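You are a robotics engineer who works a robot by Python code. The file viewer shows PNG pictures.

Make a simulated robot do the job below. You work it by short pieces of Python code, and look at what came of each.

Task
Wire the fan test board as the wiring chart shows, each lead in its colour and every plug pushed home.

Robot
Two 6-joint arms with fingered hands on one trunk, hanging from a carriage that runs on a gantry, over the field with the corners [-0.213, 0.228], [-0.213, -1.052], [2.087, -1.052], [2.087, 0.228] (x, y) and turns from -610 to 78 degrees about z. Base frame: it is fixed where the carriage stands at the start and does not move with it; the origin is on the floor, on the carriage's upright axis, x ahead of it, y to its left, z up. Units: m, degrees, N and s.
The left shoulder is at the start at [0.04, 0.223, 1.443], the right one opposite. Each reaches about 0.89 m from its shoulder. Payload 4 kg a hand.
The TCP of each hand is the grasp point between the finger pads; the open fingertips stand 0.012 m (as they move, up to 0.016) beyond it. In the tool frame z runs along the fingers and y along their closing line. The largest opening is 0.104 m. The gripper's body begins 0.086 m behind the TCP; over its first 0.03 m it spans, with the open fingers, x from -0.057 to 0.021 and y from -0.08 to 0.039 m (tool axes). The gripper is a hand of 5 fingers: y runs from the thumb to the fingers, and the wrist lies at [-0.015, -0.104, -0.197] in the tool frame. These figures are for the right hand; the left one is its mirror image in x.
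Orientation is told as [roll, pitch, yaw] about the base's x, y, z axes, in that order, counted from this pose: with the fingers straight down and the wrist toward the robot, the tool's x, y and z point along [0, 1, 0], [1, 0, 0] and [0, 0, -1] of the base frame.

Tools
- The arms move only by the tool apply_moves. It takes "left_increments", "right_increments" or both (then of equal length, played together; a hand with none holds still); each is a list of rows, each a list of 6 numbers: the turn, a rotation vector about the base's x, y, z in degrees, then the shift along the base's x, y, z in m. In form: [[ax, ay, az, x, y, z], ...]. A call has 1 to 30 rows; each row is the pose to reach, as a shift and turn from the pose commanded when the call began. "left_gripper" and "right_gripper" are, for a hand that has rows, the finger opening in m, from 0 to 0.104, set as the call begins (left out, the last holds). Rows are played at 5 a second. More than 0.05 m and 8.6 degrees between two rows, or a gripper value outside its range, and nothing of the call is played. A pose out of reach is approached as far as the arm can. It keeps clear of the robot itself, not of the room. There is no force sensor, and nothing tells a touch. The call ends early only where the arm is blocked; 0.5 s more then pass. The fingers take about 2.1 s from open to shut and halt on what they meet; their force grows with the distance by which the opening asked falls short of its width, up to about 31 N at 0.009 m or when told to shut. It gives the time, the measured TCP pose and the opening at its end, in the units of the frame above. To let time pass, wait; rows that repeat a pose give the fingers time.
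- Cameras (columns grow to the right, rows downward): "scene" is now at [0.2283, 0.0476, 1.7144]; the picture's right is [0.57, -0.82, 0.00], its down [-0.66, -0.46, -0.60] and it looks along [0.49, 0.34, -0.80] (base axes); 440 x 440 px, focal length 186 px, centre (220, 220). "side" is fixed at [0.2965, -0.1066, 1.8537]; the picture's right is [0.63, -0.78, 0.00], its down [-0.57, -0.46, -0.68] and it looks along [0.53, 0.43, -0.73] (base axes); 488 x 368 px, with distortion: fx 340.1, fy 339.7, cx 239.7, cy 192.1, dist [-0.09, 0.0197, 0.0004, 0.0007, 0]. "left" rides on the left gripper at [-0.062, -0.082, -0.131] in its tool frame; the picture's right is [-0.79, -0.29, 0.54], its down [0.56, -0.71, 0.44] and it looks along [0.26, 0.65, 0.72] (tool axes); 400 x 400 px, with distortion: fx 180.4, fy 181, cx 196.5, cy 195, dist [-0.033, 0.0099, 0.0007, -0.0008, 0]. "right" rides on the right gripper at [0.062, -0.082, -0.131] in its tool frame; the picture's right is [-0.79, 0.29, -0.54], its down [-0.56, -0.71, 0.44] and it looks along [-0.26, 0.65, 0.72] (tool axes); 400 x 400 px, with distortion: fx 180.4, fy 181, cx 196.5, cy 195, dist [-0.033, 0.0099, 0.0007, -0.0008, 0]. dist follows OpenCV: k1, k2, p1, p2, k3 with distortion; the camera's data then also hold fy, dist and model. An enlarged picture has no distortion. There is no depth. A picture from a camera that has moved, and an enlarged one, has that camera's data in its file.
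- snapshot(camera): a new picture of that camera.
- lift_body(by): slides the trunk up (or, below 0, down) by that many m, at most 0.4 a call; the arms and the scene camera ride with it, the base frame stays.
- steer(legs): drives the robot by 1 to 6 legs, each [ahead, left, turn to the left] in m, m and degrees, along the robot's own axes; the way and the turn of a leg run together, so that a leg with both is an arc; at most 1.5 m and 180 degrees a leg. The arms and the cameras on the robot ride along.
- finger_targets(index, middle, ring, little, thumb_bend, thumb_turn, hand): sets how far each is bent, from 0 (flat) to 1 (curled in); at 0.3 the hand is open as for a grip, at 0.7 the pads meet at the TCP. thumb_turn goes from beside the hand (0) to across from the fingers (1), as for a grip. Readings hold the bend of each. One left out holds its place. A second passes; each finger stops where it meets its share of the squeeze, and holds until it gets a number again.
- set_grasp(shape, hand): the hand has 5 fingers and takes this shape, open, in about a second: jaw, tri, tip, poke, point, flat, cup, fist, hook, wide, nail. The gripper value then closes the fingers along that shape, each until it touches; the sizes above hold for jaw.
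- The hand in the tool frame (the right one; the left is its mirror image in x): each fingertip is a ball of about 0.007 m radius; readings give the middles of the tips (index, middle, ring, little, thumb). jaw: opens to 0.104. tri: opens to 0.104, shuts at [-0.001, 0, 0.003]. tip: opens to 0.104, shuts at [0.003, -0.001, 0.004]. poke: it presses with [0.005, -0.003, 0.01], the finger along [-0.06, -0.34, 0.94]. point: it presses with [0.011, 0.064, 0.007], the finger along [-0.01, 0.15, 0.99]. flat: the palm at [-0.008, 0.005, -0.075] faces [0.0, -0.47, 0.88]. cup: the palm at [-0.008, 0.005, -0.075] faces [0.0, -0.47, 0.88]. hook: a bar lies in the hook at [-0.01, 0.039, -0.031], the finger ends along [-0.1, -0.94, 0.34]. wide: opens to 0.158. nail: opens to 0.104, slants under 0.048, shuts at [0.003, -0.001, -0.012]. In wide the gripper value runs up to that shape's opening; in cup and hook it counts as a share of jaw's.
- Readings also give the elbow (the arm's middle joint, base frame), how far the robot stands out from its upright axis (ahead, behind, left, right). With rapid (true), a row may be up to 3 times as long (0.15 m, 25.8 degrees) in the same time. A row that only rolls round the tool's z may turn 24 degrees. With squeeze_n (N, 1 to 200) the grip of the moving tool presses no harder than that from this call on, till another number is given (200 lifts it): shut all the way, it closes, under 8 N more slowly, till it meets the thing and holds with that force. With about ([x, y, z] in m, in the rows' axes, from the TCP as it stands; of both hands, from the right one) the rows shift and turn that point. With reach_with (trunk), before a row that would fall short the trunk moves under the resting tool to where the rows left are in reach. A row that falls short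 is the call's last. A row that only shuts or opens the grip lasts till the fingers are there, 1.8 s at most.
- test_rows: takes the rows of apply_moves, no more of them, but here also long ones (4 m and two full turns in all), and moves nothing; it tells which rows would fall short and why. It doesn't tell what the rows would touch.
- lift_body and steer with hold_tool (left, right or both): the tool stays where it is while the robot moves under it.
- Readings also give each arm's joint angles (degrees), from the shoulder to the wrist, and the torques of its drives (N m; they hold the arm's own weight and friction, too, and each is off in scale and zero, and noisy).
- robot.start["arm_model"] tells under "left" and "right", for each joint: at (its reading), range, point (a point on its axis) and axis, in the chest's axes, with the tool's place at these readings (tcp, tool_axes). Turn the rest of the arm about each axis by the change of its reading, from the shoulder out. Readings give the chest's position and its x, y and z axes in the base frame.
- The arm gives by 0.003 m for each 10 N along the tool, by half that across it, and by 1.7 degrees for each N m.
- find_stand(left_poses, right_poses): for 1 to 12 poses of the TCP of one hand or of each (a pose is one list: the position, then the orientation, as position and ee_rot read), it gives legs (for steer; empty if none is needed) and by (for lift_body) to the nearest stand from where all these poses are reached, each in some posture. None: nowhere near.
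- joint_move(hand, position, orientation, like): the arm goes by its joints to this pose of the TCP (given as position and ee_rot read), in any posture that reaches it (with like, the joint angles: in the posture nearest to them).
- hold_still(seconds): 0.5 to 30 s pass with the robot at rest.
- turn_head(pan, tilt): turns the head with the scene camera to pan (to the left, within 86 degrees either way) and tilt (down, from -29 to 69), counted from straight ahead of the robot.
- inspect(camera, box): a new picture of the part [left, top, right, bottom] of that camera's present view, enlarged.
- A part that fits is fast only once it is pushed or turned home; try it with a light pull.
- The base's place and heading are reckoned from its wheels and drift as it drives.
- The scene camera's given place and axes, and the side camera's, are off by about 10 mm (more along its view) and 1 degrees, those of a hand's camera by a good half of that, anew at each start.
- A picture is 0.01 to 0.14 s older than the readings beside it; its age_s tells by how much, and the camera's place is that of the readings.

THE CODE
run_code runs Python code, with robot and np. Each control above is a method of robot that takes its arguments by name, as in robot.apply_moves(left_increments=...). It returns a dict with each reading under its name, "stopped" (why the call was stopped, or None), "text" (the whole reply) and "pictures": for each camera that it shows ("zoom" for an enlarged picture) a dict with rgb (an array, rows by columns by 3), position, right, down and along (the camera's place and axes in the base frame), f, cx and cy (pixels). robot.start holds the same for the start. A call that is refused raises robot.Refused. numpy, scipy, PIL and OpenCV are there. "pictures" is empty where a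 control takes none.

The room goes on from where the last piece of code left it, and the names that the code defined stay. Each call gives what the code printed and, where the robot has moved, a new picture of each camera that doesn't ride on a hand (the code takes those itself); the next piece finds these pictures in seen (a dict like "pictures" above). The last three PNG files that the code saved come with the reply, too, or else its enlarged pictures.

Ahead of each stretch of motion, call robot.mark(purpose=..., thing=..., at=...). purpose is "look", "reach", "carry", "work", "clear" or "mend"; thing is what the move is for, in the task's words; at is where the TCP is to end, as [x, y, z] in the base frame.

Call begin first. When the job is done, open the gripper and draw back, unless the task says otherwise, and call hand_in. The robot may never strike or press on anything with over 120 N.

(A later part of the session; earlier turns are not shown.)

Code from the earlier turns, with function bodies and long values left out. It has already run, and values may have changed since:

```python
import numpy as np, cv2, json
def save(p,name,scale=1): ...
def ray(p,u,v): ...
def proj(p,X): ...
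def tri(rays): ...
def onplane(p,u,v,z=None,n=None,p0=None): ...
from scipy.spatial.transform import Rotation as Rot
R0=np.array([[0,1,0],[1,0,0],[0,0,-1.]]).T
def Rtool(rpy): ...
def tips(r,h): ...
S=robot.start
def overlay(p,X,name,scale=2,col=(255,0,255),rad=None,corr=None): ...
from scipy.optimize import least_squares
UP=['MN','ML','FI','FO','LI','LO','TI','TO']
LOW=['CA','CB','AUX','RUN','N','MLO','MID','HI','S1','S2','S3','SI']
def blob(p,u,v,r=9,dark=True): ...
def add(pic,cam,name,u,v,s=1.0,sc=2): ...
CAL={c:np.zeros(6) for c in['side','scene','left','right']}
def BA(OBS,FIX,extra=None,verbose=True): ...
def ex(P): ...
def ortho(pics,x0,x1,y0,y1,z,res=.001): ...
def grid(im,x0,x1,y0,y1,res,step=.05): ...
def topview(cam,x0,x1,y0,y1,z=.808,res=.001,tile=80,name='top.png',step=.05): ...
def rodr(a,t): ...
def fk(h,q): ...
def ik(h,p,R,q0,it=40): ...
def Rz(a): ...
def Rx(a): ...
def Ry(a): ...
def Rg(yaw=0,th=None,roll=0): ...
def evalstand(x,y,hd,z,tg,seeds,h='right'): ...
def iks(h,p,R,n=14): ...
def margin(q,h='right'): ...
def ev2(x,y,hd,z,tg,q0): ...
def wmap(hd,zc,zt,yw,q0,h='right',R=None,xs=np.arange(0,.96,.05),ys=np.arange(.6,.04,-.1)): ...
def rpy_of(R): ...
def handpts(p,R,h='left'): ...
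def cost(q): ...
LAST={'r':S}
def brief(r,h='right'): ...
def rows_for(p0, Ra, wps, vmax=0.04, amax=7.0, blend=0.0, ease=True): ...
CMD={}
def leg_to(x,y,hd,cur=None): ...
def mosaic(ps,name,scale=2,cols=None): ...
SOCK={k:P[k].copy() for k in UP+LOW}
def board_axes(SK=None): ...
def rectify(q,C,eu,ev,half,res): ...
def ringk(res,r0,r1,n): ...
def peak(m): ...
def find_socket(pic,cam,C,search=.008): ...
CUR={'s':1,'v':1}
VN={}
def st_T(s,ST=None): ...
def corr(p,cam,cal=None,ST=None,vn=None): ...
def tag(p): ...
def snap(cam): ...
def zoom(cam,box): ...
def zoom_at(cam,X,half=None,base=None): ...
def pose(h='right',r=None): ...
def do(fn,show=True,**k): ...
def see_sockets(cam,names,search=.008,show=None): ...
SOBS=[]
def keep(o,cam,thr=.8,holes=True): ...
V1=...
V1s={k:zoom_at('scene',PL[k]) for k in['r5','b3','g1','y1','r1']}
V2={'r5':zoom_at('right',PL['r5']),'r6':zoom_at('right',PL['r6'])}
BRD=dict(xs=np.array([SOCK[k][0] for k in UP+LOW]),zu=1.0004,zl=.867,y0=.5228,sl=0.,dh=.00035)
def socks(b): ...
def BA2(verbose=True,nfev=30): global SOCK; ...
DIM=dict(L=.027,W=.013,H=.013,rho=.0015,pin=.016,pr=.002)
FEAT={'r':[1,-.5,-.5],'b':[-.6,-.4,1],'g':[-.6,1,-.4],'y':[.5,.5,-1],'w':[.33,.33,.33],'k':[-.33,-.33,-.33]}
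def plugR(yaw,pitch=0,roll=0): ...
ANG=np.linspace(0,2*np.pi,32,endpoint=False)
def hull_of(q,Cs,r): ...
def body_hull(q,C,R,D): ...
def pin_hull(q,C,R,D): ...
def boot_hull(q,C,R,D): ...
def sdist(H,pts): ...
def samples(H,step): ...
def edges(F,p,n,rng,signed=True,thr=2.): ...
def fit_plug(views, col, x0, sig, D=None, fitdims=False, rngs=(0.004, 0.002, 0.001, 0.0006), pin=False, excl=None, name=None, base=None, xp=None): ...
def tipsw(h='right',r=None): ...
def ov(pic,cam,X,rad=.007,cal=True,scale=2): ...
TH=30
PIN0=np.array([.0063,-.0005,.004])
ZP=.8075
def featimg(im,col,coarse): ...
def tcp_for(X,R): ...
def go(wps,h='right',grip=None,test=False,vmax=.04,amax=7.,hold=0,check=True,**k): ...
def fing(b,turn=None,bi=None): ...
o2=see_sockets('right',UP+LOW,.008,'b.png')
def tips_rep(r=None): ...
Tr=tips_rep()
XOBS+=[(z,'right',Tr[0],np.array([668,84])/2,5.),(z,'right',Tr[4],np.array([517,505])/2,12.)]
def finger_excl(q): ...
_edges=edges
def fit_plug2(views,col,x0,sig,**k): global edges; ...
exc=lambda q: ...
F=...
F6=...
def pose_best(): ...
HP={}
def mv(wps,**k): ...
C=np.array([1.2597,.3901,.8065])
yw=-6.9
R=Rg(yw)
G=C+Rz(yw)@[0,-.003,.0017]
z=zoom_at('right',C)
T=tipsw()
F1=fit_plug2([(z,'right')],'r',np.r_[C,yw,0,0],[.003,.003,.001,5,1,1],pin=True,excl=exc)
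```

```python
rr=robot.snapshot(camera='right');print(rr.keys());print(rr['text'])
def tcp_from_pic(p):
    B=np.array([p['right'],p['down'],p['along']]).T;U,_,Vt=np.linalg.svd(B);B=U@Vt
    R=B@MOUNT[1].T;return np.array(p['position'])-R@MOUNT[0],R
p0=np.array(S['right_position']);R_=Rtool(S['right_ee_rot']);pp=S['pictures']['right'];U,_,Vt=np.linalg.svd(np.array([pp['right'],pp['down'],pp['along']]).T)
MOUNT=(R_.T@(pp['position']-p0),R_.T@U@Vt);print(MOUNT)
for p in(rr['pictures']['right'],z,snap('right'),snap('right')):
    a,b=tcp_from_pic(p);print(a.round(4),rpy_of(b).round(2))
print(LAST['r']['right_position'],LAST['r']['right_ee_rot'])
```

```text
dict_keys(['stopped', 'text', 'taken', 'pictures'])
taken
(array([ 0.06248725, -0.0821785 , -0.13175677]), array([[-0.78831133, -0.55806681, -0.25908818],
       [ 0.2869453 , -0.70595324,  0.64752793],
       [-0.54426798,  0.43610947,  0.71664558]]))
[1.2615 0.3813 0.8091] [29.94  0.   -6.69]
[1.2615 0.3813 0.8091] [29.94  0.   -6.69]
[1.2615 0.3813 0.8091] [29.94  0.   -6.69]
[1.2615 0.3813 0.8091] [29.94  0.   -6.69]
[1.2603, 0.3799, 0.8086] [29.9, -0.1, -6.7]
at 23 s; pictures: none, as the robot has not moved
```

```python
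MOUNT=(np.array([.062,-.082,-.131]),MOUNT[1])
def tcp_cam(pic=None):
    # best TCP pose (world) from the hand camera's place, with that view's fitted correction
    pic=pic or snap('right');d={k:v.copy() for k,v in CAL.items()};q=corr(pic,'right')
    B=np.array([q['right'],q['down'],q['along']]).T@Rot.from_rotvec(CAL['right'][:3]).as_matrix().T
    pos=q['position']-B@CAL['right'][3:];R=B@MOUNT[1].T
    return pos-R@MOUNT[0],R
def toolpic(pic):
    q=dict(pic);q['position']=MOUNT[0].copy();q['right'],q['down'],q['along']=MOUNT[1].T;q['s']=0;q['v']=-1;return q
TI_,TT_=np.array([.0068,.0187,.004]),np.array([.006,-.0205,.0032])
zold=XOBS[0][0];XOBS[:]=[(toolpic(zold),'right',TI_,np.array([668,84])/2,5.),(toolpic(zold),'right',TT_,np.array([519,497])/2,12.)]
def tipsw(h='right',r=None):
    p,R=tcp_cam();return p+np.array(LAST['r']['right_fingertips'])@R.T
def finger_excl(q):
    p,R=HP['pose'];T=p+np.array(LAST['r']['right_fingertips'])@R.T
    return [hull_of(q,np.array([T[4],T[4]+R@[0,-.016,-.02],T[4]+R@[0,-.024,-.05]]),np.array([.0088,.0105,.016])),hull_of(q,np.array([T[0],T[0]+R@[0,.014,-.025]]),np.array([.0075,.010]))]
def rel(d,rot=None,h='right',n=None,**k):
    p,R=pose();CMD['right']=(p,R);return go([(p+np.array(d),R if rot is None else rot@R)],**k)
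z6=z;o6=see_sockets('right',['SI','S3'],.006);keep(o6,'right');print({k:round(d['sd'],2) for k,d in o6.items()})
HP['pose']=tcp_cam(z6);Fa=fit_plug2([(z6,'right')],'r',np.r_[C,yw,0,0],[.003,.003,.003,5,.3,.3],pin=True,excl=exc,fitdims=False);pa=HP['pose'][1].T@(Fa['C']-HP['pose'][0])
r=rel([0,-.0005,-.002],vmax=.01)
z7=zoom_at('right',C);HP['pose']=tcp_cam(z7);Fb=fit_plug2([(z7,'right')],'r',np.r_[C,yw,0,0],[.003,.003,.003,5,.3,.3],pin=True,excl=exc);pb=HP['pose'][1].T@(Fb['C']-HP['pose'][0])
print(pa.round(4),pb.round(4),(HP['pose'][1]@(pb-pa)*1000).round(2),Fa['x'].round(4),Fb['x'].round(4),r['right_joint torques'])
mosaic([ov(z7,'right',tipsw()[[0,4]]),Fb['vis'][0]],'a.png',1)
```

```text
{'SI': np.float32(0.98), 'S3': np.float32(0.23)}
t 23.2 stop None [1.2608, 0.3799, 0.8088] [29.9, 0.0, -6.7] w 0.0242 q [2.0, 28.0, 0.0, 66.0, -14.0, -40.0, 109.0] base [0.5717, 0.0447, 77.4] 1.3617
  off mm [0.5 0.5 2.2] deg [ 0.01  0.1  -0.  ] rows 2
[ 0.0031 -0.0001  0.0102] [ 0.003  -0.0005  0.0097] [-0.46 -0.26  0.46] [ 1.2603e+00  3.9020e-01  8.0270e-01 -7.0551e+00 -6.7000e-03 -3.6900e-02] [ 1.2606  0.3894  0.8047 -7.2095  0.011  -0.0231] [5.35, 6.51, 0.88, 6.59, -0.78, 0.09, -0.33]
at 23 s; pictures: scene, side, a.png
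```

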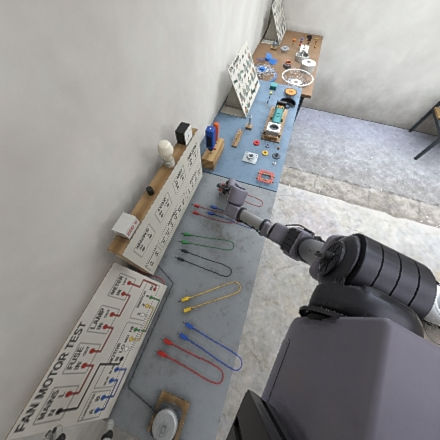

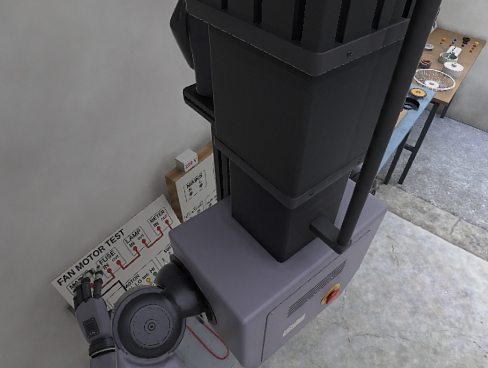

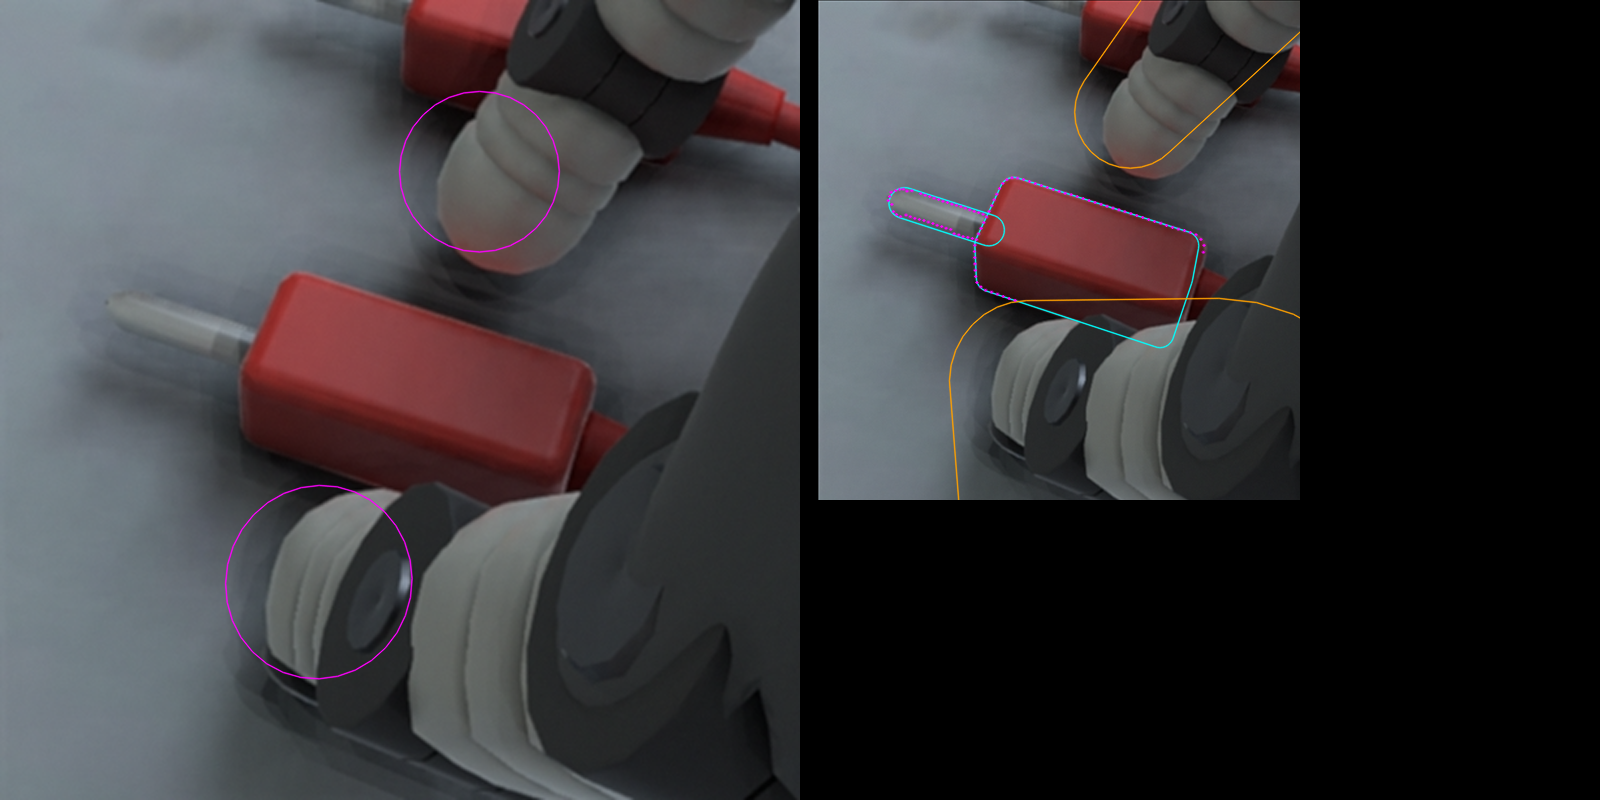

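```python
o7=see_sockets('right',['SI'],.006);keep(o7,'right')
s=BA2()
HP['pose']=tcp_cam(z7);Fb=fit_plug2([(z7,'right')],'r',np.r_[C,yw,0,0],[.003,.003,.003,5,.3,.3],pin=True,excl=exc,rngs=(.003,.002,.0015,.001,.0006));print(Fb['x'].round(4),tipsw().round(4),HP['pose'][0])
mosaic([ov(z7,'right',tipsw()[[0,4]],scale=1),Fb['vis'][0],ov(zoom_at('scene',C),'scene',tipsw(),scale=1)],'a.png',1)
save(zoom('right',[180,180,330,330]),'b.png',2)
```

```text
cost 27.8 491
side [-0.04 -0.35  0.28] [-1.2 -4.3  8.4]
scene [-0.79  1.11 -0.36] [ 11.  -11.5   3.7]
left [-0.43 -0.04  0.11] [-1.4  7.6 -1.4]
right [ 0.32 -0.46 -0.32] [  1.2  -1.8 -10.4]
stand 1 [-1.7  2.7] -0.01
('right', 1) [-0.02 -0.    0.  ] [ 0.1  0.1 -0. ]
('right', 2) [0.02 0.01 0.02] [ 0.1 -0.3 -0.2]
('right', 5) [-0.01  0.01 -0.05] [0.1 1.7 0.4]
('right', 6) [ 0.03 -0.    0.02] [ 0.  -1.6 -0.1]
('right', 7) [-0.01 -0.01 -0.02] [-0.2  0.4 -0.1]
('scene', 1) [ 0.04 -0.01 -0.01] [-0.  -0.2 -0.1]
('scene', 2) [-0.   -0.02  0.01] [-0.1 -0.1  0.1]
{'xs': array([0.8001, 0.8503, 0.94  , 0.99  , 1.08  , 1.13  , 1.2199, 1.2699,
       0.7803, 0.8233, 0.8832, 0.9241, 0.965 , 1.0059, 1.0469, 1.0879,
       1.1569, 1.1997, 1.2427, 1.2857]), 'zu': np.float64(0.9998), 'zl': np.float64(0.8654), 'y0': np.float64(0.5259), 'sl': np.float64(0.0033), 'dh': np.float64(-0.0004)}
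[ 1.2620e+00  3.9370e-01  8.0470e-01 -6.9941e+00  5.0000e-04 -3.3600e-02] [[1.2798 0.3894 0.8118]
 [1.2535 0.3518 0.8471]
 [1.2474 0.3349 0.8458]
 [1.2432 0.318  0.8437]
 [1.2398 0.3939 0.812 ]] [1.26005374 0.38351516 0.81134173]
at 23 s; pictures: a.png, b.png
```

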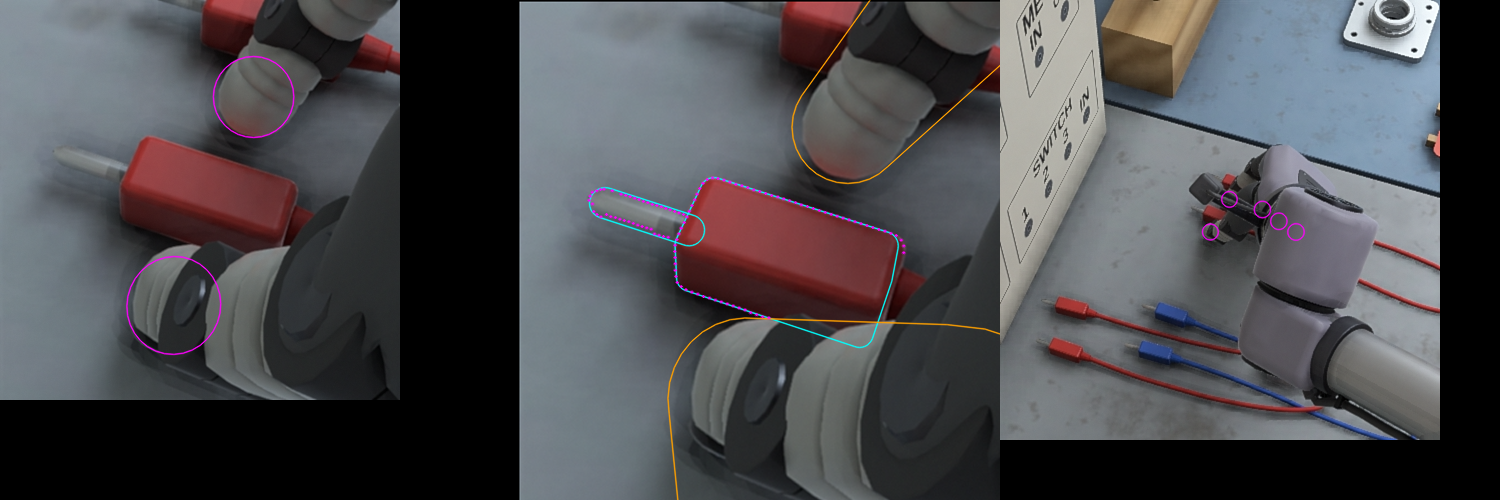

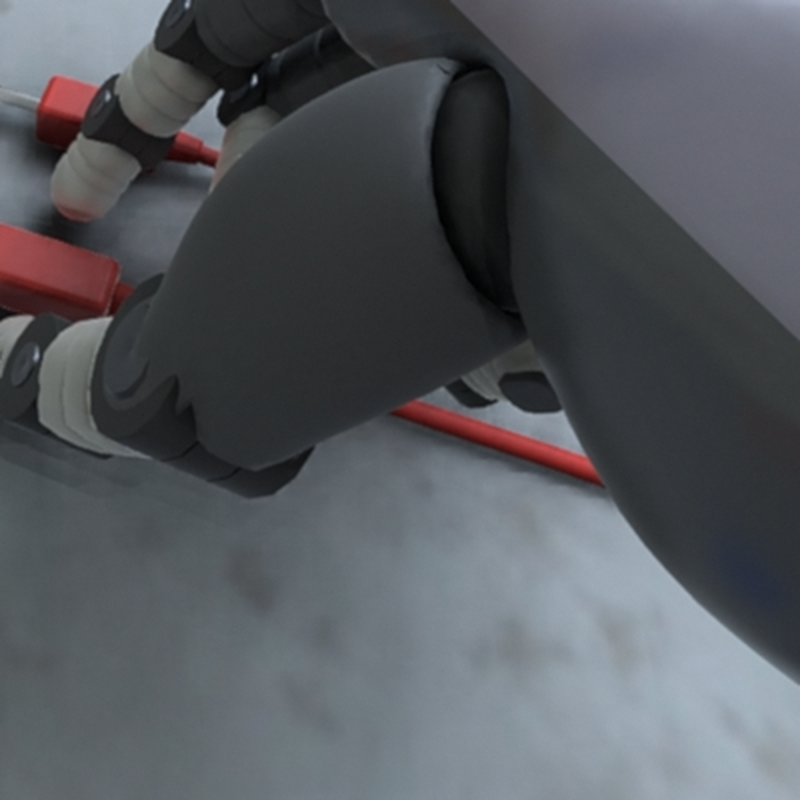

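```python
for pic,pr_,rr_ in[(S['pictures']['right'],S['right_position'],S['right_ee_rot']),(V1['r5'],[1.2616,.3334,1.0139],[32,0,-5.7]),(V2['r5'],[1.2631,.3333,.9295],[32,0,-5.6]),(zold,[1.2611,.3632,.8363],[30.2,.2,-6.8]),(z6,[1.2603,.3799,.8086],[29.9,-.1,-6.7]),(z7,[1.2608,.3799,.8088],[29.9,0,-6.7])]:
    a,b=tcp_from_pic(pic);print(a.round(4),((a-pr_)*1000).round(1),(rpy_of(b)-rr_).round(2),(Rtool(rr_).T@(pic['position']-np.array(pr_))).round(4),pic['age_s'])
print([(p['f'],p['cx'],p['cy']) for p in(z6,z7)])
g6=np.asarray(z6['rgb']).astype('float32').mean(2);g7=np.asarray(z7['rgb']).astype('float32').mean(2)
def shift(a,b,box):
    x0,y0,x1,y1=box;m=cv2.matchTemplate(b,a[y0:y1,x0:x1],cv2.TM_CCOEFF_NORMED);i,j,s=peak(m);return np.round([j-x0-(z7['cx']-z6['cx']),i-y0-(z7['cy']-z6['cy']),s],2)
print('plug',shift(g6,g7,(40,140,200,230)),'idx',shift(g6,g7,(215,40,310,140)),'thumb',shift(g6,g7,(130,270,260,350)))
```

```text
[ 0.623  -0.0248  0.9442] [-0.2  0.5  0.8] [-0.  0. -0.] [ 0.0625 -0.0822 -0.1318] 0.105
[1.2628 0.3347 1.0135] [ 1.2  1.3 -0.4] [ 0.11 -0.11  0.12] [ 0.0626 -0.0811 -0.13  ] 0.109
[1.2631 0.3351 0.9306] [0.  1.8 1.1] [ 0.1  -0.03  0.12] [ 0.0637 -0.0822 -0.1312] 0.105
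[1.2624 0.3665 0.838 ] [1.3 3.3 1.7] [0.19 0.05 0.06] [ 0.0653 -0.081  -0.1311] 0.103
[1.2613 0.3813 0.81  ] [1.  1.4 1.4] [0.04 0.1  0.01] [ 0.064  -0.0809 -0.1317] 0.098
[1.2621 0.3808 0.8116] [1.3 0.9 2.8] [0.08 0.13 0.11] [ 0.0641 -0.0805 -0.1332] 0.096
[(1072.0, 253.6, -14.2), (1070.6, 259.3, -23.0)]
plug [1.08 0.71 1.  ] idx [0.42 0.06 1.  ] thumb [-0.68 -7.14  0.96]
at 23 s; pictures: none, as the robot has not moved
```

```python
r=rel([0,-.0003,.002],vmax=.01)
z8=zoom_at('right',C);HP['pose']=tcp_cam(z8);p8=HP['pose']
F8=fit_plug2([(z8,'right')],'r',np.r_[1.261,.393,.807,yw,0,0],[.003,.003,.0001,5,.3,.3],xp=np.r_[1.261,.393,tipsw()[[0,4],2].mean()-.0017,yw,0,0],pin=True,excl=exc,fitdims=True,rngs=(.003,.002,.0015,.001,.0006));print(F8['x'].round(4),{a:round(b*1000,2) for a,b in F8['D'].items()},F8['rr'])
r=fing(.72,.953)
z9=zoom_at('right',C);print(r['right_joint torques'])
mosaic([F8['vis'][0],ov(z9,'right',tipsw()[[0,4]])],'a.png',1)
```

```text
t 24.0 stop None [1.2593, 0.3781, 0.8106] [29.8, 0.0, -6.8] w 0.0242 q [1.0, 28.0, 0.0, 66.0, -14.0, -41.0, 109.0] base [0.5717, 0.0447, 77.4] 1.3616
  off mm [-1.5 -1.5 -0.2] deg [-0.1   0.01 -0.1 ] rows 2
[ 1.2598e+00  3.9070e-01  8.0950e-01 -7.1410e+00 -2.1200e-02 -5.5000e-03] {'L': np.float64(27.07), 'W': np.float64(11.89), 'H': np.float64(11.31), 'rho': np.float64(1.97), 'pin': np.float64(12.98), 'pr': 2.0} [(75, 40, 0.018)]
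t 25.3 w 0.0067 [0.69, 0.93, 0.95, 0.96, 0.7, 0.99] [0.0066, 0.01, 0.0037] [0.0042, -0.0118, 0.005] [1.2613, 0.3795, 0.8117]
[4.15, 6.07, 0.79, 6.68, -0.67, -0.38, -0.42]
at 25 s; pictures: scene, side, a.png
```

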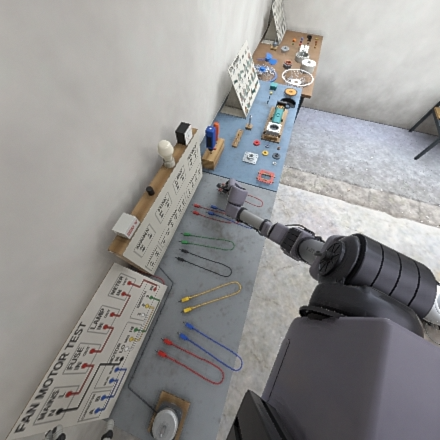

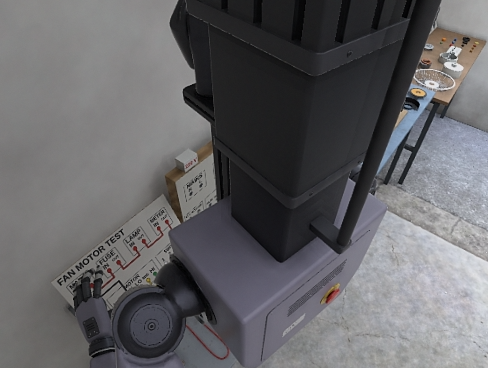

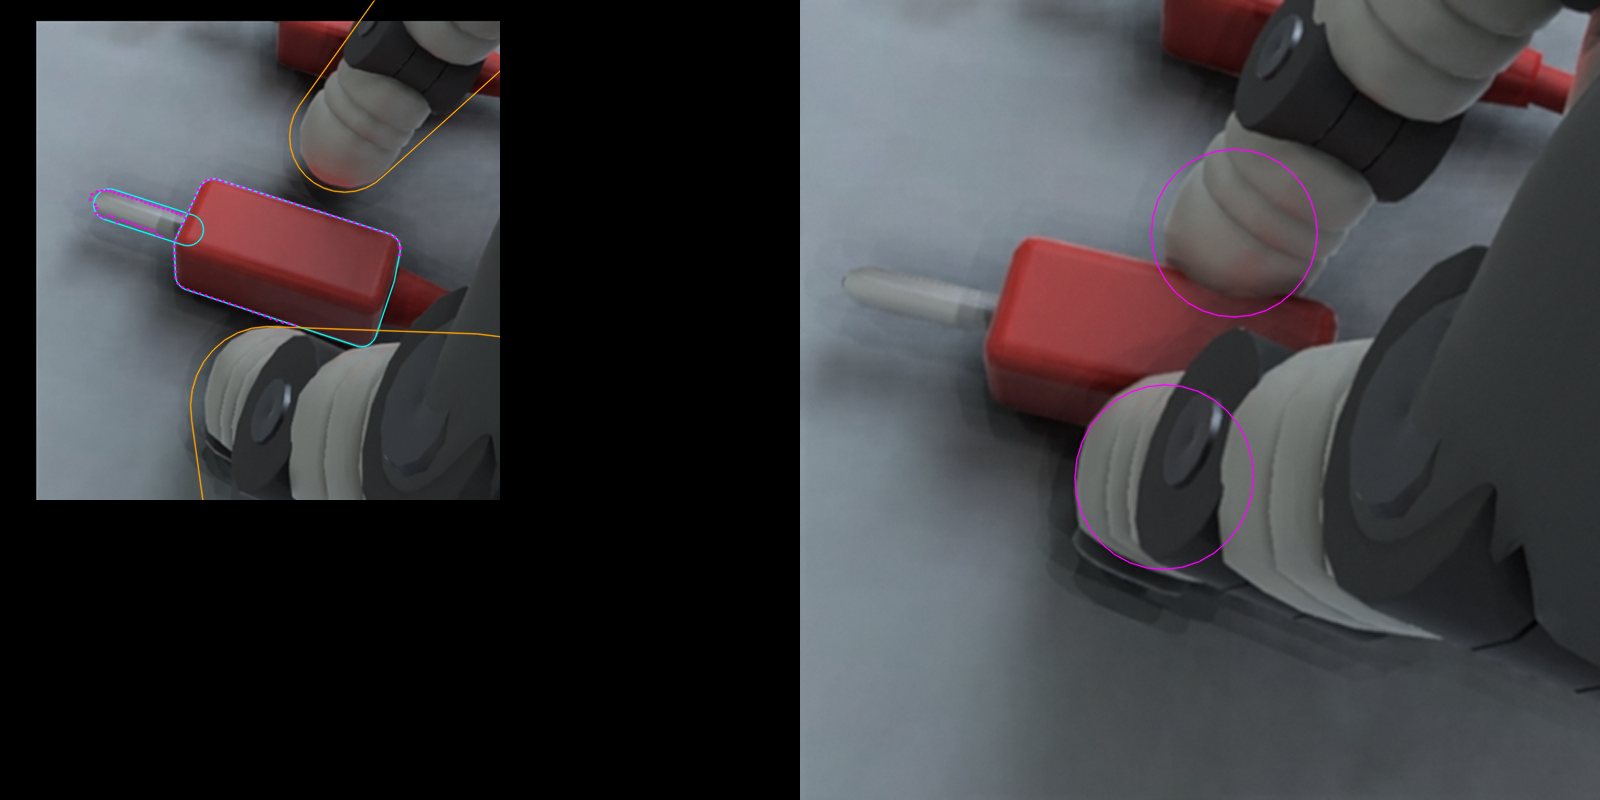

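```python
DIM.update(L=.027,W=.0116,H=.0116,rho=.0019,pin=.0135)
def NOM(): return R0.T@Rx(-TH)      # plug axes in the tool frame, nominal
def tool_excl(q):
    T=np.array(LAST['r']['right_fingertips'])
    return [hull_of(q,np.array([T[4],T[4]+[0,-.011,-.012],T[4]+[0,-.019,-.03]]),np.array([.008,.0112,.013])),hull_of(q,np.array([T[0],T[0]+[0,.014,-.025]]),np.array([.001,.002]))]
def inhand(col,x0=None,sig=(.001,.002,.001,6,6,6),name=None,z=None,rngs=(.003,.002,.0015,.001,.0006),xp=None):
    z=z or zoom('right',[142,201,209,268]);T=np.array(LAST['r']['right_fingertips']);o=(T[0]+T[4])/2
    x0=[0,.003,-.002,0,0,0] if x0 is None else x0
    F=fit_plug2([(toolpic(z),'right')],col,x0,sig,pin=True,excl=tool_excl,base=(PIN0,NOM()),rngs=rngs,name=name,xp=xp);F['z']=z
    print('inhand',(F['x'][:3]*1000).round(2),F['x'][3:].round(1),'sd',(F['sd'][:3]*1000).round(2),F['sd'][3:].round(1),F['rr'],'tip',((F['tip']-PIN0)@NOM()*1000).round(2));return F
H0=inhand('r')
robot.mark(purpose='carry',thing='red lead, plug to SWITCH IN',at=(SOCK['SI']+[0,-.06,0]).round(3).tolist())
p,R=pose();Rn=Rg(0)
r=mv([(p+[0,0,.02],R,.015),(tcp_for(SOCK['SI']+[0,-.065,0],Rn),Rn,.03)])
H1=inhand('r');mosaic([H0['vis'][0],H1['vis'][0]],'a.png',1.4);save(snap('right'),'r.png',2);print(r['right_fingertips'])
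```

```text
inhand [-0.86  2.54 -2.63] [ 5.   0.3 -6.9] sd [0.35 0.16 0.61] [0.6 0.9 1.3] [(53, 42, 0.031)] tip [-3.21 29.43 -2.48]
t 26.8 stop None [1.2851, 0.4516, 0.8651] [29.9, -0.2, -0.1] w 0.0069 q [14.0, 29.0, 0.0, 62.0, -4.0, -42.0, 92.0] base [0.5717, 0.0447, 77.4] 1.3616
  off mm [-2.7 -0.1 -0.6] deg [-0.1  -0.2  -0.11] rows 6
inhand [-1.21  2.3  -2.96] [  4.9   0.1 -12.8] sd [0.33 0.15 0.59] [0.6 0.9 1. ] [(57, 44, 0.025)] tip [-3.53 29.2  -2.94]
[[0.0066, 0.01, 0.0037], [-0.0101, -0.003, -0.0471], [-0.0259, -0.0071, -0.0547], [-0.0419, -0.0093, -0.0615], [0.0031, -0.0133, 0.0047]]
at 28 s; pictures: scene, side, a.png, r.png
```

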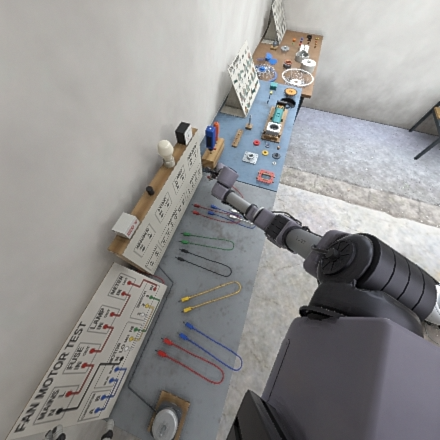

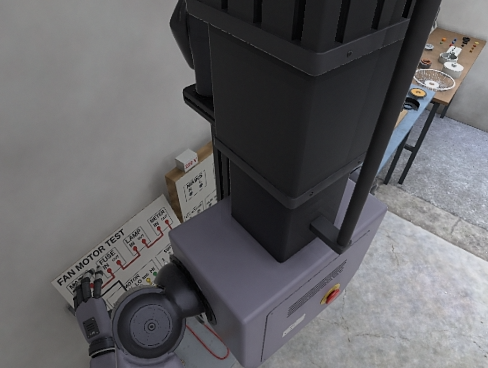

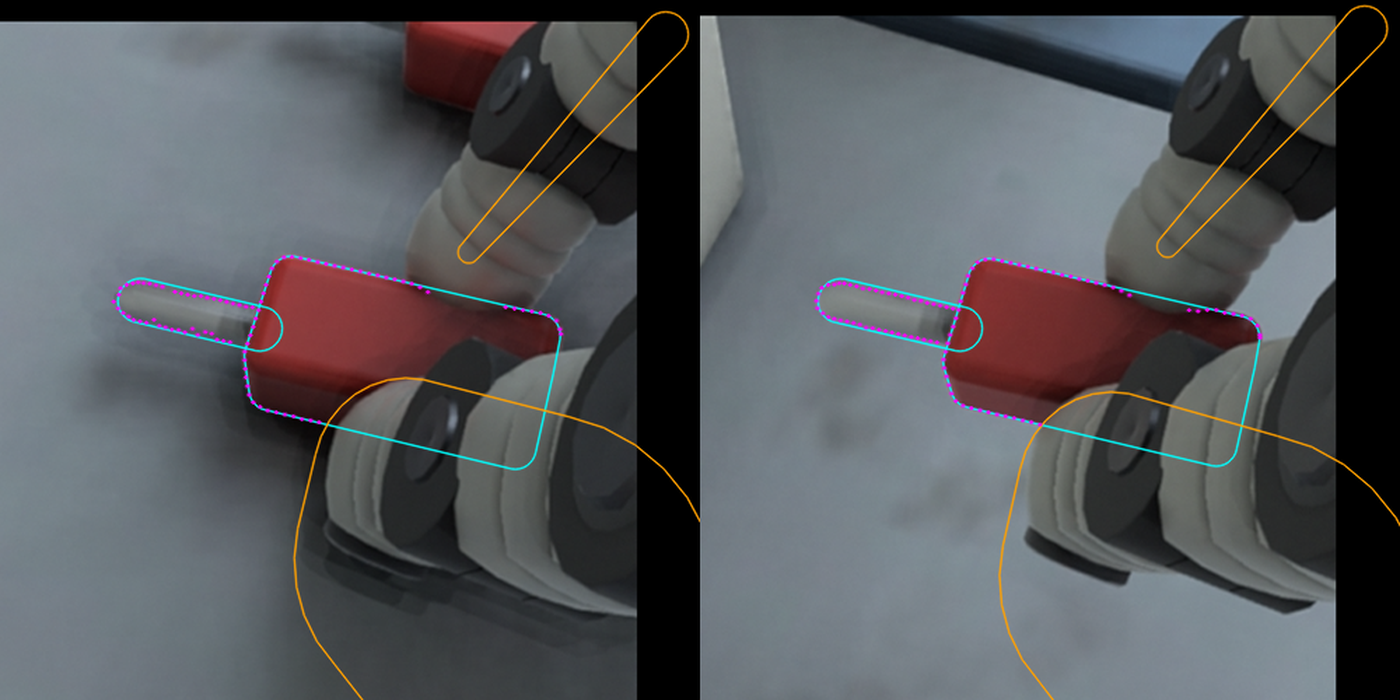

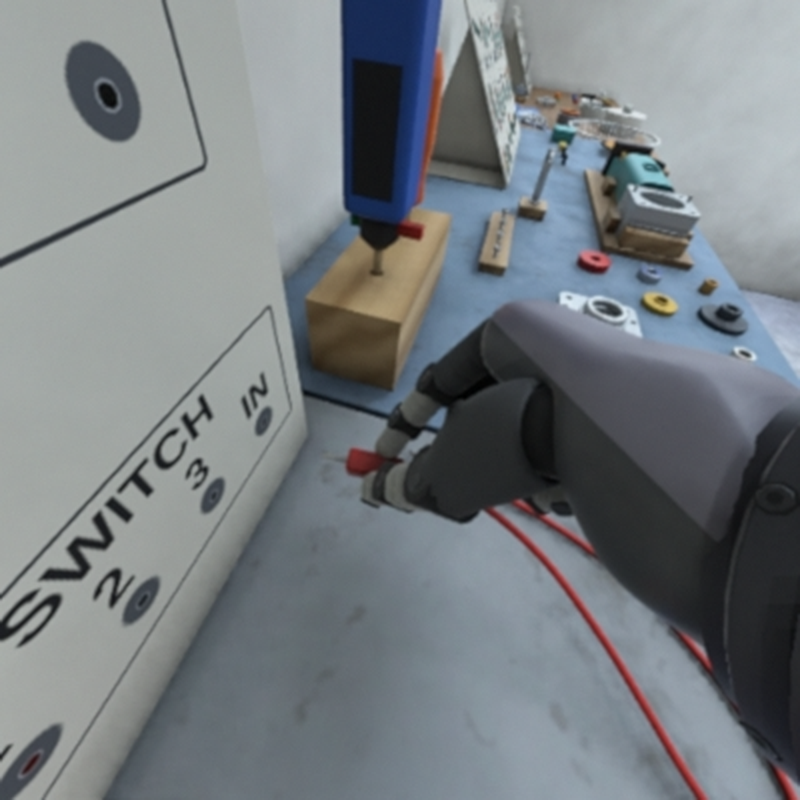

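```python
VSIG=np.array([np.radians(.1)]*3+[.0009]*3)
o=see_sockets('right',['TO','SI','S3','S2','S1'],.008,'b.png');keep(o,'right',.85)
s=BA2()
def hole(k): return SOCK[k]+[0,BRD['dh'],0]
def pin_world(H,pz=None):
    p,R=pz or tcp_cam();return p+R@H['tip'],R@H['R'][:,1],(p,R)
def align_pose(H,k,gap,pz=None,roll=0,off=(0,0)):
    tip,ax,(p,R)=pin_world(H,pz);eu,n,ev=board_axes()
    v=np.cross(ax,n);Rn=Rot.from_rotvec(v/max(np.linalg.norm(v),1e-9)*np.arcsin(np.linalg.norm(v))).as_matrix()@R
    if roll: Rn=rodr(n,np.radians(roll))@Rn
    return hole(k)-n*gap+off[0]*eu+off[1]*ev-Rn@H['tip'],Rn
def pose_best(): return tcp_cam()
def report(H,k):
    tip,ax,_=pin_world(H);eu,n,ev=board_axes();d=tip-hole(k);B=np.array([eu,n,ev]);a=B@ax
    print('tip-hole mm',(B@d*1000).round(2),'axis yaw,pitch',np.degrees([-np.arctan2(a[0],a[1]),np.arcsin(a[2])]).round(1));return B@d
report(H1,'SI')
pn,Rn=align_pose(H1,'SI',.005)
r=mv([(pn,Rn)],vmax=.02)
```

```text
cost 27.5 513
side [-0.11 -0.29  0.31] [-1.8 -5.3  8.1]
scene [-0.83  1.17 -0.32] [ 10.2 -11.8   3.8]
left [-0.39  0.01  0.15] [-1.5  7.8 -1.3]
right [ 0.27 -0.27 -0.41] [ 0.5 -2.  -9.9]
stand 1 [-1.5  2. ] -0.02
('right', 1) [-0.04 -0.02  0.01] [-0.1  0.  -0.1]
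('right', 2) [0.   0.   0.02] [ 0.1 -0.3 -0.3]
('right', 5) [-0.01  0.01 -0.04] [0.3 1.8 0.4]
('right', 6) [0.03 0.01 0.02] [ 0.2 -1.5 -0. ]
('right', 7) [-0.01 -0.   -0.01] [-0.1  0.5  0. ]
('right', 10) [ 0.03 -0.   -0.01] [-0.1  0.1 -0.2]
('scene', 1) [ 0.03 -0.02 -0.01] [-0.1 -0.3 -0. ]
('scene', 2) [-0.01 -0.02  0.01] [-0.2 -0.1  0.2]
{'xs': array([0.8005, 0.8507, 0.9404, 0.9904, 1.0804, 1.1303, 1.2202, 1.2702,
       0.7807, 0.8237, 0.8836, 0.9245, 0.9655, 1.0064, 1.0474, 1.0884,
       1.1574, 1.2002, 1.2432, 1.2861]), 'zu': np.float64(0.9994), 'zl': np.float64(0.8646), 'y0': np.float64(0.5252), 'sl': np.float64(0.0019), 'dh': np.float64(-0.0004)}
tip-hole mm [ -6.61 -34.54  -2.53] axis yaw,pitch [ 4.6 -0. ]
t 29.5 stop None [1.2902, 0.48, 0.8663] [29.9, -0.2, -4.8] w 0.0069 q [22.0, 26.0, 0.0, 53.0, -11.0, -42.0, 96.0] base [0.5717, 0.0447, 77.4] 1.3616
  off mm [ 1.8 -1.6 -1.6] deg [-0.06 -0.09 -0.  ] rows 4
at 30 s; pictures: scene, side, b.png
```

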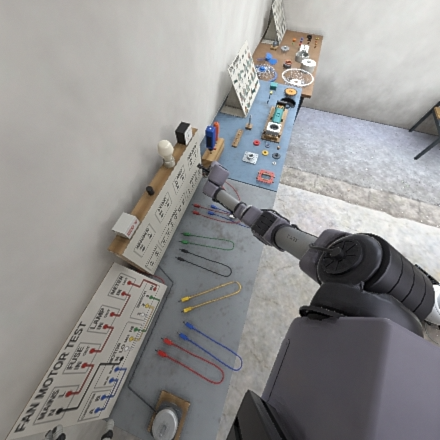

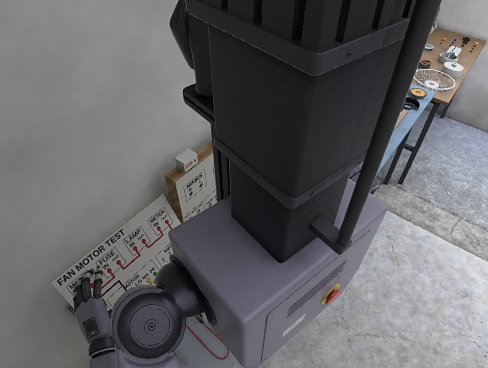

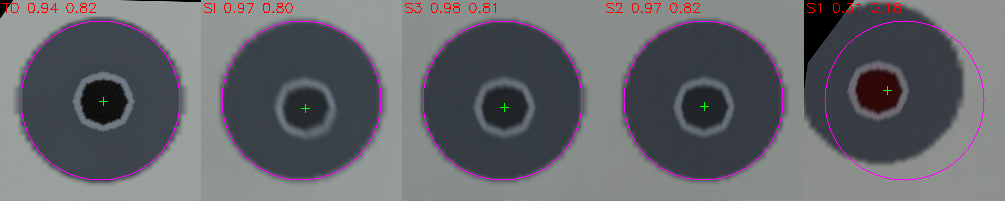

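```python
USED=set()
def locate(near,show=None,search=.005,maxd=.2,store=True,verbose=True):
    base=snap('right');q=corr(base,'right');eu,n,ev=board_axes()
    names=[k for k in UP+LOW if k not in USED and np.linalg.norm(SOCK[k]-near)<maxd]
    o=see_sockets('right',names,search,show);ob=[]
    for k,d in o.items():
        if d['sd']>.88 or (d['sd']>.6 and d['sh']>.72):
            if d['sd']>.88: ob.append((d['pic'],SOCK[k],d['disc'],.35,k,'disc'))
            if d['sh']>.68: ob.append((d['pic'],hole(k),d['hole'],.4,k,'hole'))
    key=('right',CUR['v'])
    f=lambda x:np.r_[np.concatenate([(proj(corr(p,'right',vn={key:x}),X)[0]-uv)/sg for p,X,uv,sg,_,_ in ob]) if ob else [],x/VSIG]
    s=least_squares(f,np.zeros(6),x_scale=.001,loss='soft_l1');VN[key]=s.x
    if store: SOBS.extend((p,'right',k,t,uv,sg) for p,X,uv,sg,k,t in ob)
    if verbose: print('locate',sorted({x[4] for x in ob}),'vn',np.degrees(s.x[:3]).round(2),(s.x[3:]*1000).round(2),'cost',round(s.cost,1))
    return o
def show_align(H,k,name='a.png',extra=()):
    tip,ax,(p,R)=pin_world(H);z=zoom_at('right',tip-ax*.008);q=corr(z,'right');sc=2.5
    im=cv2.resize(np.asarray(z['rgb']).astype('uint8'),None,fx=sc,fy=sc,interpolation=cv2.INTER_CUBIC);tf=lambda P_:np.round((P_*sc-.5)*16).astype('int32')
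    cv2.polylines(im,[tf(proj(q,np.array([tip-ax*.002,tip+ax*.008])))],False,(0,255,255),1,cv2.LINE_AA,4)
    eu,n,ev=board_axes();cv2.polylines(im,[tf(proj(q,hole(k)+.0026*(np.cos(ANG)[:,None]*eu+np.sin(ANG)[:,None]*ev)))],True,(255,0,255),1,cv2.LINE_AA,4)
    mosaic([im[130:870]]+[H['vis'][0]]+list(extra),name,1)
o=locate(SOCK['SI'],'b.png');H2=inhand('r',x0=H1['x'],xp=[0,.003,-.002,0,0,0]);report(H2,'SI');show_align(H2,'SI');save(snap('right'),'r.png',2)
```

```text
locate ['S2', 'S3', 'SI', 'TO'] vn [ 0.07  0.05 -0.06] [-0.27 -0.44 -0.5 ] cost 2.1
inhand [-1.06  2.3  -3.2 ] [  5.5   1.5 -12.9] sd [0.33 0.15 0.58] [0.6 1.1 1. ] [(58, 43, 0.029)] tip [-3.63 29.17 -2.51]
tip-hole mm [ 0.92 -4.92 -1.09] axis yaw,pitch [0.7 1.4]
at 30 s; pictures: b.png, a.png, r.png
```

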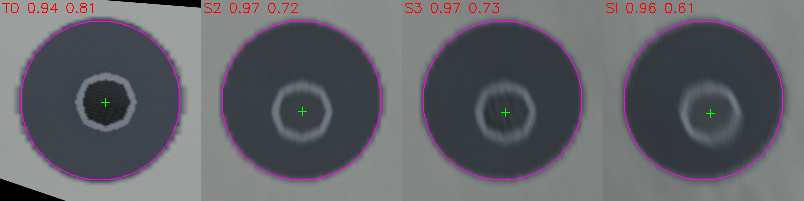

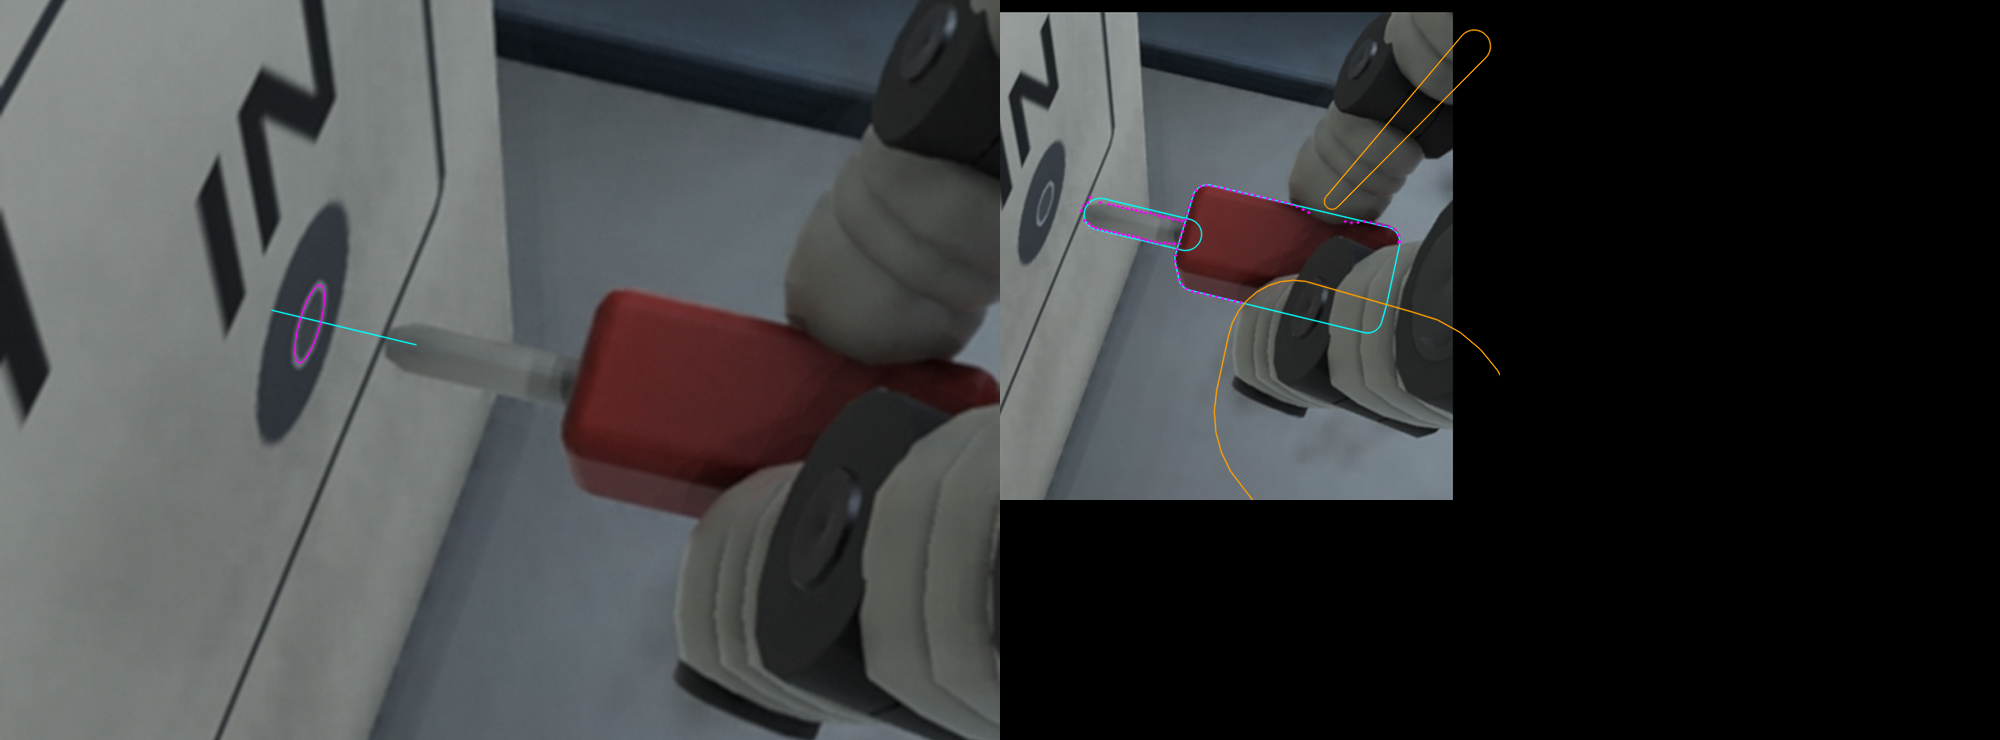

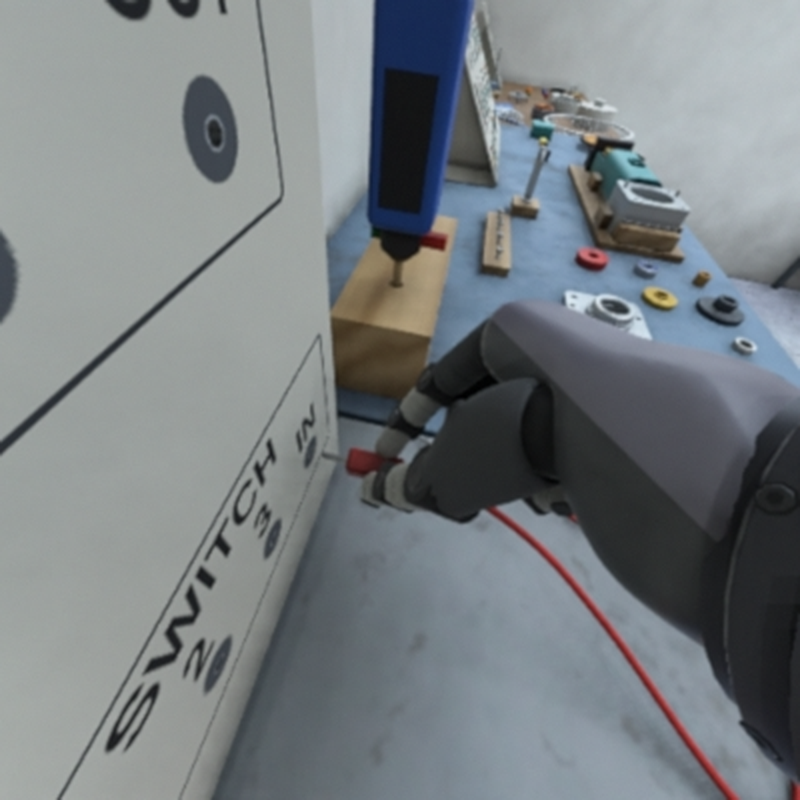

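```python
DIM.update(pr=.0017,pin=.0138)
H2=inhand('r',x0=H2['x'],xp=[0,.003,-.002,0,0,0],z=H2['z']);d=report(H2,'SI')
robot.mark(purpose='work',thing='red plug into SWITCH IN',at=(SOCK['SI']+[0,-.025,0]).round(3).tolist())
p,R=tcp_cam();eu,n,ev=board_axes();print('cam to board',(SOCK['SI']-corr(snap('right'),'right')['position'])@n)
p1=p-d[0]*eu-d[2]*ev
r=mv([(p1+n*.002,R,.004),(p1+n*(-d[1]+.004),R,.004)])
o=locate(SOCK['SI']);H3=inhand('r',x0=H2['x'],xp=[0,.003,-.002,0,0,0]);report(H3,'SI');show_align(H3,'SI');print(r['right_joint torques'])
```

```text
inhand [-1.07  2.28 -3.13] [  5.9   1.4 -13.3] sd [0.32 0.14 0.56] [0.6 1.  1. ] [(57, 45, 0.019)] tip [-3.87 29.43 -2.47]
tip-hole mm [ 0.71 -4.64 -1.06] axis yaw,pitch [1.1 1.3]
cam to board 0.04784482083183659
t 31.0 stop None [1.2896, 0.486, 0.8678] [29.7, -0.2, -4.7] w 0.0067 q [23.0, 26.0, 0.0, 52.0, -12.0, -42.0, 95.0] base [0.5717, 0.0447, 77.4] 1.3618
  off mm [ 0.8 -4.3  0.3] deg [-0.26 -0.09 -0.06] rows 4
locate ['S2', 'S3', 'SI', 'TO'] vn [ 0.04  0.   -0.06] [-0.85  0.33 -0.19] cost 1.1
inhand [-1.11  1.17 -3.2 ] [  6.7  -0.6 -14.5] sd [0.33 0.15 0.59] [0.6 1.  0.9] [(55, 45, 0.029)] tip [-4.31 28.28 -3.48]
tip-hole mm [ 0.93 -0.49 -0.42] axis yaw,pitch [ 1.9 -0.8]
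[11.66, 4.72, 0.72, 10.59, -1.09, 1.4, 0.1]
at 31 s; pictures: scene, side, a.png
```

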